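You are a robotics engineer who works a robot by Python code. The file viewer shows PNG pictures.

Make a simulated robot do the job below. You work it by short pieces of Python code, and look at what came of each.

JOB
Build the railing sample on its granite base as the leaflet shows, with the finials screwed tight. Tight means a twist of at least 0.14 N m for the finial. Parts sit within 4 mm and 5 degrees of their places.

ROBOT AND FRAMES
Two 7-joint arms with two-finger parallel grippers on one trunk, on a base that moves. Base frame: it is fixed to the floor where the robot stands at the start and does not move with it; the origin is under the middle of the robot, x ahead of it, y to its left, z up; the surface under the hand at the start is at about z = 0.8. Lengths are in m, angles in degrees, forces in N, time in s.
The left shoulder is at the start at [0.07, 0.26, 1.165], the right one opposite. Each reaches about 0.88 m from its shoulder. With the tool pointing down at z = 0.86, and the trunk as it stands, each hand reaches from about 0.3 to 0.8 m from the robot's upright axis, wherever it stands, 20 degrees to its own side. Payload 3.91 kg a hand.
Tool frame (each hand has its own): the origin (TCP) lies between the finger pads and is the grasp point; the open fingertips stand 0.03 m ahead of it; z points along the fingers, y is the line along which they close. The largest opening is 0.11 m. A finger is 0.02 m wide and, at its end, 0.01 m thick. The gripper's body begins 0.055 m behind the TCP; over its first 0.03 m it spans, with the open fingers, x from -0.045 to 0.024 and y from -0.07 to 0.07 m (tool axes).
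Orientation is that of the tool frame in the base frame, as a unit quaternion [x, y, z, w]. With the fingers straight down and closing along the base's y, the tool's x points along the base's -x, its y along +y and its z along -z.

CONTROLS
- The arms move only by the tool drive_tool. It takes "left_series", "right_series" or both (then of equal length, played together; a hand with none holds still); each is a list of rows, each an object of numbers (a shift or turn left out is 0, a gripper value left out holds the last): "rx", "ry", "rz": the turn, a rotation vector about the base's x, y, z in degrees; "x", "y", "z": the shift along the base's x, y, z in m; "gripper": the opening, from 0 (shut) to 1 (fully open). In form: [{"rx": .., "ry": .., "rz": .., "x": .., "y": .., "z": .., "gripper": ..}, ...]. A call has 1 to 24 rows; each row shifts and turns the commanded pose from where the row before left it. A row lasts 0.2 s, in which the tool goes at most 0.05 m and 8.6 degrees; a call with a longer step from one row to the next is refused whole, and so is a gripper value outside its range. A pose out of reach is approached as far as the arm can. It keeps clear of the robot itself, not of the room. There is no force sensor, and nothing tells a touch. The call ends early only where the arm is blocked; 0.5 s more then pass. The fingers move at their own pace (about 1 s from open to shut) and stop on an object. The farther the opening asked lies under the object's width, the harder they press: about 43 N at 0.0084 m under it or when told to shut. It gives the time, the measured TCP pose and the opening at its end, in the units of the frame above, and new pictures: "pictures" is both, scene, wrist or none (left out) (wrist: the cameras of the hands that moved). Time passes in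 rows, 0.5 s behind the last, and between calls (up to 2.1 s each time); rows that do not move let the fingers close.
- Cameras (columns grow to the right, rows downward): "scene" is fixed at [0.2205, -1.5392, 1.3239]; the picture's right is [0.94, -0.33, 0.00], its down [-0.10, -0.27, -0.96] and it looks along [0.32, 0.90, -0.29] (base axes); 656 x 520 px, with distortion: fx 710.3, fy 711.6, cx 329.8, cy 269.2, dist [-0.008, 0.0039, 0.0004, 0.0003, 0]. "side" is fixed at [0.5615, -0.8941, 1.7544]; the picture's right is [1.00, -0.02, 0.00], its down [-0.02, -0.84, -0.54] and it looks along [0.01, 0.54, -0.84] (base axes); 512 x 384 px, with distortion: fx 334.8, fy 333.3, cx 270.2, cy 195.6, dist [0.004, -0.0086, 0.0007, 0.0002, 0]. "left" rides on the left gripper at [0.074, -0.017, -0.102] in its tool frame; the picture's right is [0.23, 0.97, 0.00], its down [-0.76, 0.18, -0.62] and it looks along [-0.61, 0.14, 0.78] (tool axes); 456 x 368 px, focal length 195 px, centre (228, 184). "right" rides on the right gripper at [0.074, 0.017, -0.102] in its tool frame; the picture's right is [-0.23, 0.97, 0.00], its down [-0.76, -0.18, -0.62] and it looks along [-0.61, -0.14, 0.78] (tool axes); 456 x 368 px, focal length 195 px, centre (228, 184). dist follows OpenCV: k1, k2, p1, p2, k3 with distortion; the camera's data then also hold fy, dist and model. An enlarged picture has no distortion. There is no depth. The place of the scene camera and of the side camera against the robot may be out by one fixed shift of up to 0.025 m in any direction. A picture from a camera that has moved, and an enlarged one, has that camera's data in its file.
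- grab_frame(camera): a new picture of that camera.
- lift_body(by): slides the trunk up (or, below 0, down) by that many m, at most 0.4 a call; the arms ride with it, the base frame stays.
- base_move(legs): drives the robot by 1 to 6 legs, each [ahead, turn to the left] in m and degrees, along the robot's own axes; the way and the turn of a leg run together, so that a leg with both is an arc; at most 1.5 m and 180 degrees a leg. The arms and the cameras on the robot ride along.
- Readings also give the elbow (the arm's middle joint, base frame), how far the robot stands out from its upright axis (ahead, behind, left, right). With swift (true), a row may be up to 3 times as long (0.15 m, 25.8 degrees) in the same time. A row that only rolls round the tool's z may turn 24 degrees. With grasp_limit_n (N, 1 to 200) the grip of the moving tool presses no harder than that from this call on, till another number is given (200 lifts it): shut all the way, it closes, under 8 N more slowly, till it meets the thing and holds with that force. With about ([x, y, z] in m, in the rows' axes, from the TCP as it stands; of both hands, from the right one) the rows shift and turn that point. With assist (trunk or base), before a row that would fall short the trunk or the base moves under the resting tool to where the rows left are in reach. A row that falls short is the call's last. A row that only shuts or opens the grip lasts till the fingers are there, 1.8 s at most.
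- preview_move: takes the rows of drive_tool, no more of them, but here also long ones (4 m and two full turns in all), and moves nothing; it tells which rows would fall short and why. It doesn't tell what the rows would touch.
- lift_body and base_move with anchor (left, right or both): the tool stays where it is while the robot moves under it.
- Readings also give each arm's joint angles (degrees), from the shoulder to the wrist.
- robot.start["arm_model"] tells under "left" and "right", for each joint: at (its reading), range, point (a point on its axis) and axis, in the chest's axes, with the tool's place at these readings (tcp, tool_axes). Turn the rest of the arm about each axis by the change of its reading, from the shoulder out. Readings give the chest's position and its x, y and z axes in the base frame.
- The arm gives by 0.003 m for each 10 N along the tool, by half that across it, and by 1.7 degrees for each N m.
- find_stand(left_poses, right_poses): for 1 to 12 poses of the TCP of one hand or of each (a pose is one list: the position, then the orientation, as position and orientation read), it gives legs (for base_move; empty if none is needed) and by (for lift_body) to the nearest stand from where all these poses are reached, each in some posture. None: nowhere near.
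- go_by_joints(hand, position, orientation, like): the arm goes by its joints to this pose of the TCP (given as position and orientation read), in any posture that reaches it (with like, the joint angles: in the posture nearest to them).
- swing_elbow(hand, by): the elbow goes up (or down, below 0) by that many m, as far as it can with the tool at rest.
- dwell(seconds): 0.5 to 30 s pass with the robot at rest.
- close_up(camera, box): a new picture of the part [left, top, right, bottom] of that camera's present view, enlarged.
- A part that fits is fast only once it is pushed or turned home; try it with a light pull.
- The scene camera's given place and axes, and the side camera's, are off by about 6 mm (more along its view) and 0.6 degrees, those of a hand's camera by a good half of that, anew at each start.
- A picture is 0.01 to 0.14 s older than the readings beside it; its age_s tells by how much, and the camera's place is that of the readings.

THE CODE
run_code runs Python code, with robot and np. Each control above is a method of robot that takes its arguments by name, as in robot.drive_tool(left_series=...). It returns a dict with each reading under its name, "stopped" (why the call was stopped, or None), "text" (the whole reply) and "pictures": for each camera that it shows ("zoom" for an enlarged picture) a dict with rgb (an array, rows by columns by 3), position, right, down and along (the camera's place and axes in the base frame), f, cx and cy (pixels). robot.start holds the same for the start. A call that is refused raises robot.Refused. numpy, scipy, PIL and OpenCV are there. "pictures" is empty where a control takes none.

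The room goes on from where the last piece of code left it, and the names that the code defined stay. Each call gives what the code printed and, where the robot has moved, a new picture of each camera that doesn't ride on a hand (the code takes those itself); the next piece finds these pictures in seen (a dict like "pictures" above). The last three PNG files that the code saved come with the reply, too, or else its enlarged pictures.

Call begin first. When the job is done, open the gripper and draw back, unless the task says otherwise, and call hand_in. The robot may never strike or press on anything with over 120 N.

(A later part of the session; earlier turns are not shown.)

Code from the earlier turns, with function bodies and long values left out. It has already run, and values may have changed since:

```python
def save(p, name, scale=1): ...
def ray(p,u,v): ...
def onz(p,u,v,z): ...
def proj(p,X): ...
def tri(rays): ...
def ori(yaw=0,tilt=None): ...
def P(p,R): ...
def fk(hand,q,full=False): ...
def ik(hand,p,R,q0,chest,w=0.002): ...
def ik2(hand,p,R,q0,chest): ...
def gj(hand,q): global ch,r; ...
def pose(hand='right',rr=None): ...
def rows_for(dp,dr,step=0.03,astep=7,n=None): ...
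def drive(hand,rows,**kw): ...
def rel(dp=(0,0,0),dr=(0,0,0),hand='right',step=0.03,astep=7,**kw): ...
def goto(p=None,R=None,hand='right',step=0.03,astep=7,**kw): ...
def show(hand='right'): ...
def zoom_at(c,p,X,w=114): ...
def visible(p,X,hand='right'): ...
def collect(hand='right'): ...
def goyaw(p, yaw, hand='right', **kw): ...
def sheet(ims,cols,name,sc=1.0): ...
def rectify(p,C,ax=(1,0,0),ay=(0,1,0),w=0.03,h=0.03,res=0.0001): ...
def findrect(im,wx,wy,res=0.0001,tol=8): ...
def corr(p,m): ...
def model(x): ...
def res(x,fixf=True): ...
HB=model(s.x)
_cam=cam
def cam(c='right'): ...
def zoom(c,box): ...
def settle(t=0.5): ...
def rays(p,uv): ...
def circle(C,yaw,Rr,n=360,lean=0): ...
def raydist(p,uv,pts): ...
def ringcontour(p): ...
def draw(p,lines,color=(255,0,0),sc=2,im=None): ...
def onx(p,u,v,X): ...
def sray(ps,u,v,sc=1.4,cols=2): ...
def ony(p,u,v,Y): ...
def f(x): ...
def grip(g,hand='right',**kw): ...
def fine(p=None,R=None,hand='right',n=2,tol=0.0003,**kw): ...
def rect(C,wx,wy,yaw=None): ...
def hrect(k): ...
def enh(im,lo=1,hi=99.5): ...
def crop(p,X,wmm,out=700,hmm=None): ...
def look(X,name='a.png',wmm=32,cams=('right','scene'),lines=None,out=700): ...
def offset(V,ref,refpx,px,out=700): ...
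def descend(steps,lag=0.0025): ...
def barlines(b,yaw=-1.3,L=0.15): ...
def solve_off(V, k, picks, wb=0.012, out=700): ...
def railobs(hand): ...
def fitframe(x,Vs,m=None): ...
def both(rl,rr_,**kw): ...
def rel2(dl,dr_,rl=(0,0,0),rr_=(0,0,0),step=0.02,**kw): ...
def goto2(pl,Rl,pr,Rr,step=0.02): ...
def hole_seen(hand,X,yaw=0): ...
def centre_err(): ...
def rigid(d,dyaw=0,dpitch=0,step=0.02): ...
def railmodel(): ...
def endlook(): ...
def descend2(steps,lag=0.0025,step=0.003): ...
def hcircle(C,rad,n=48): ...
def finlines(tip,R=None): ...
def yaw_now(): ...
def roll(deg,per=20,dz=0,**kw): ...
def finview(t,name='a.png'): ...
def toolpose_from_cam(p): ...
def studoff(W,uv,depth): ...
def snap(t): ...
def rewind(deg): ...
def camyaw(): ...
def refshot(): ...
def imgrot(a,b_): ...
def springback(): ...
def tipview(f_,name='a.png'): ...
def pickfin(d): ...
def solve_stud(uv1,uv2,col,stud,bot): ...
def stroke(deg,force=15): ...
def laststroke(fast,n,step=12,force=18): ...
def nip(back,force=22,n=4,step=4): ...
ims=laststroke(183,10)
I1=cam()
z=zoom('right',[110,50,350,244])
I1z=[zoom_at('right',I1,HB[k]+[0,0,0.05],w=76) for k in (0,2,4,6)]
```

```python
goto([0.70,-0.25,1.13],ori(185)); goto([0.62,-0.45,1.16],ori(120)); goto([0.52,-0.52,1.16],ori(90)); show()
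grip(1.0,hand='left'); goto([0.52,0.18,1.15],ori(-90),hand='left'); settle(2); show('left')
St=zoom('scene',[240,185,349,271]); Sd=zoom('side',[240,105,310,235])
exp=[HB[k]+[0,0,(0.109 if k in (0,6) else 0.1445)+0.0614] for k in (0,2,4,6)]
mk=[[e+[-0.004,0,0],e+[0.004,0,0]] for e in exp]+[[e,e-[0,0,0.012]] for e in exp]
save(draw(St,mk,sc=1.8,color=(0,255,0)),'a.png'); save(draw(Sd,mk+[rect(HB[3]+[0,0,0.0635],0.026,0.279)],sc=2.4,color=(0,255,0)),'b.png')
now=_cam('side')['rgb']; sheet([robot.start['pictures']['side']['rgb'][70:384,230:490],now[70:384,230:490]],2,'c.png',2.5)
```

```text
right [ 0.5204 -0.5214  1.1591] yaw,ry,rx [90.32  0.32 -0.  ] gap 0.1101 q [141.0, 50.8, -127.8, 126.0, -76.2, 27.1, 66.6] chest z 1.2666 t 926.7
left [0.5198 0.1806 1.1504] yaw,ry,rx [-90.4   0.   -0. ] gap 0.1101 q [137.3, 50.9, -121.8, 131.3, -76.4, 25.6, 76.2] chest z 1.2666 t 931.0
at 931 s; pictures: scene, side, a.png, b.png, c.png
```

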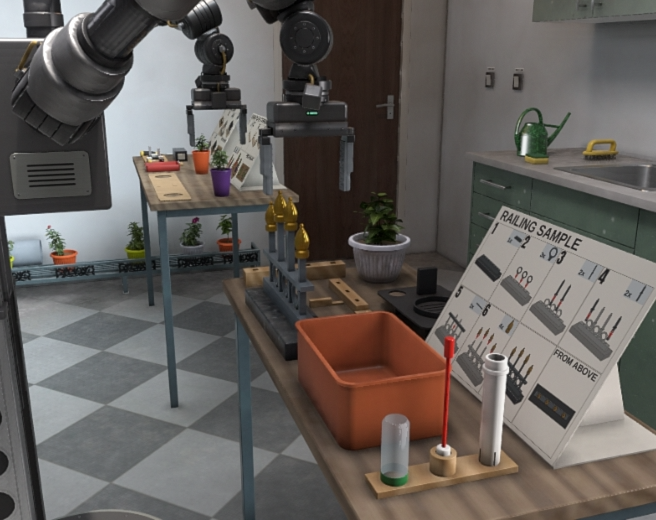

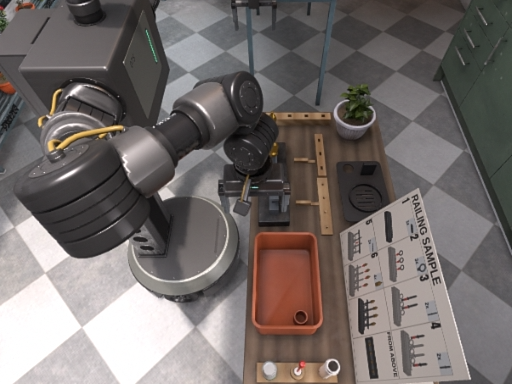

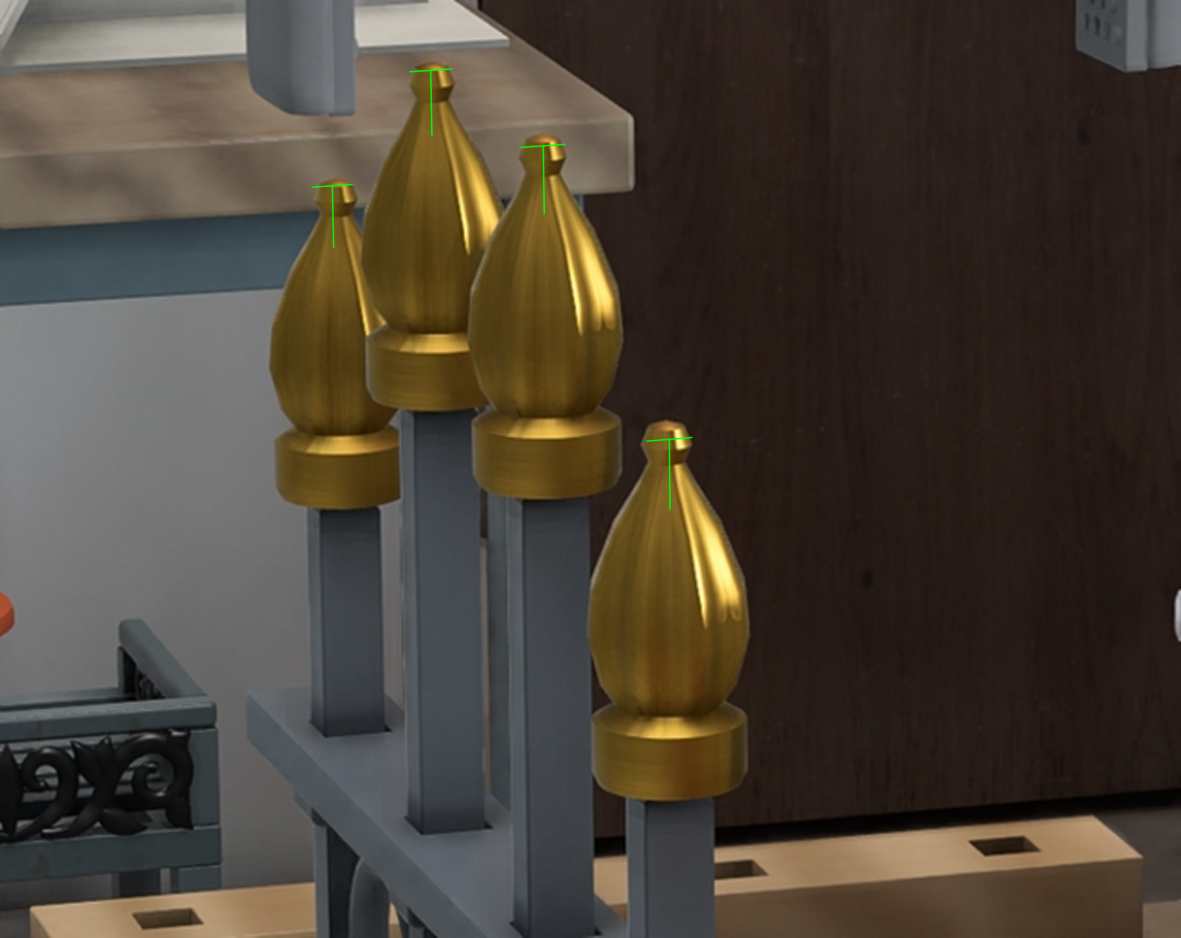

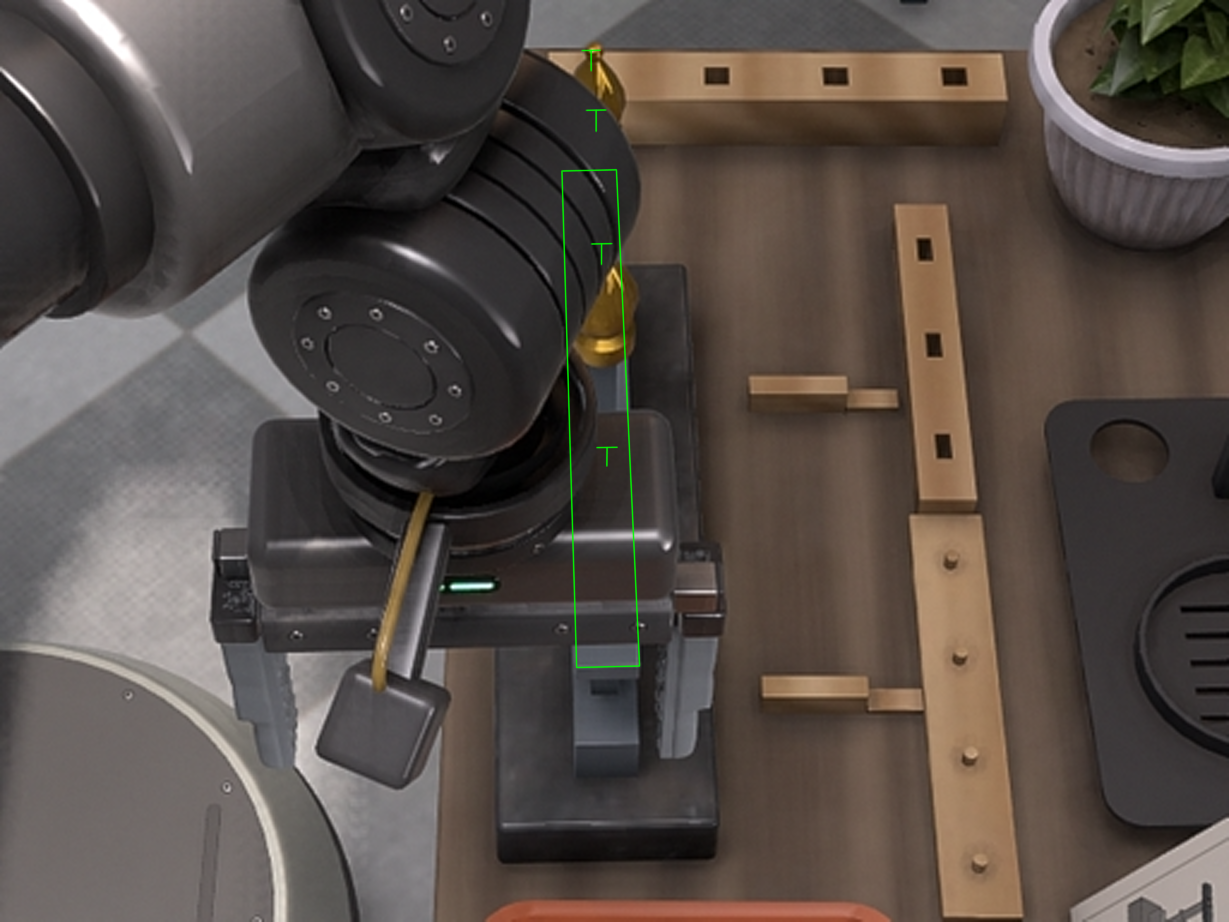

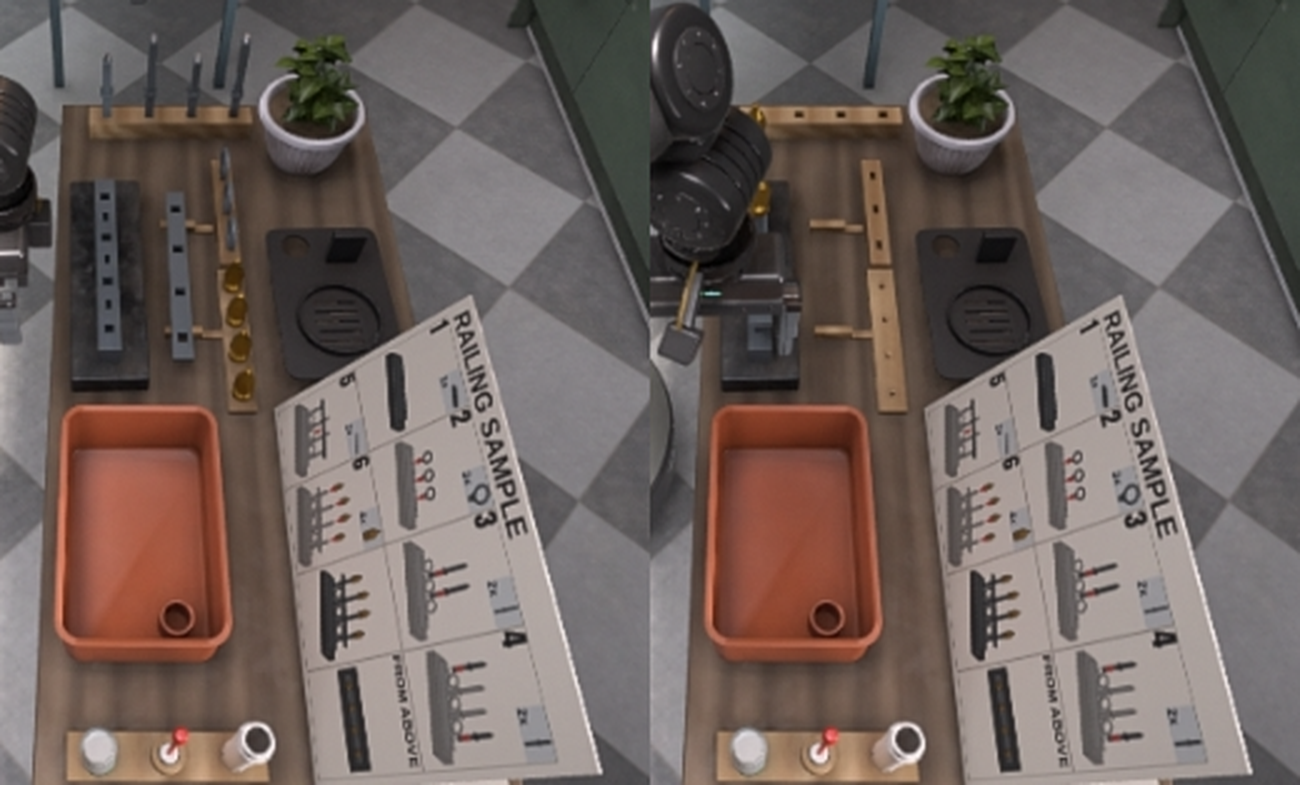

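```python
from PIL import Image
for cam in ("scene","side"):
    r = robot.grab_frame(camera=cam)
    p = r["pictures"][cam]
    Image.fromarray(np.asarray(p["rgb"]).astype("uint8")).save(f"/tmp/final_{cam}.png")
print(r["text"][:1500])
```

```text
taken
at 931 s; pictures: final_scene.png, final_side.png
```

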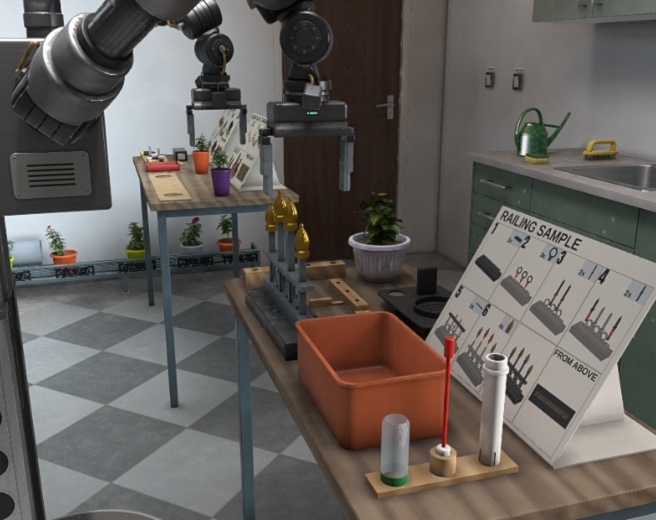

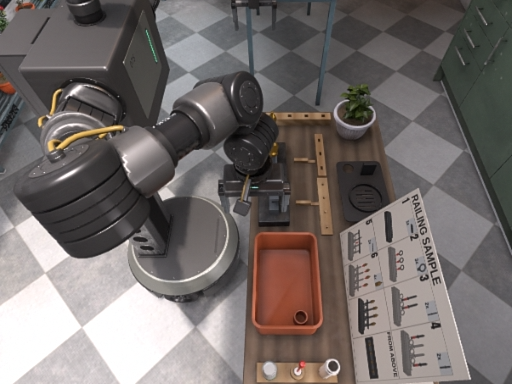

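Request:
hand_in()

```text
Handed in.
```

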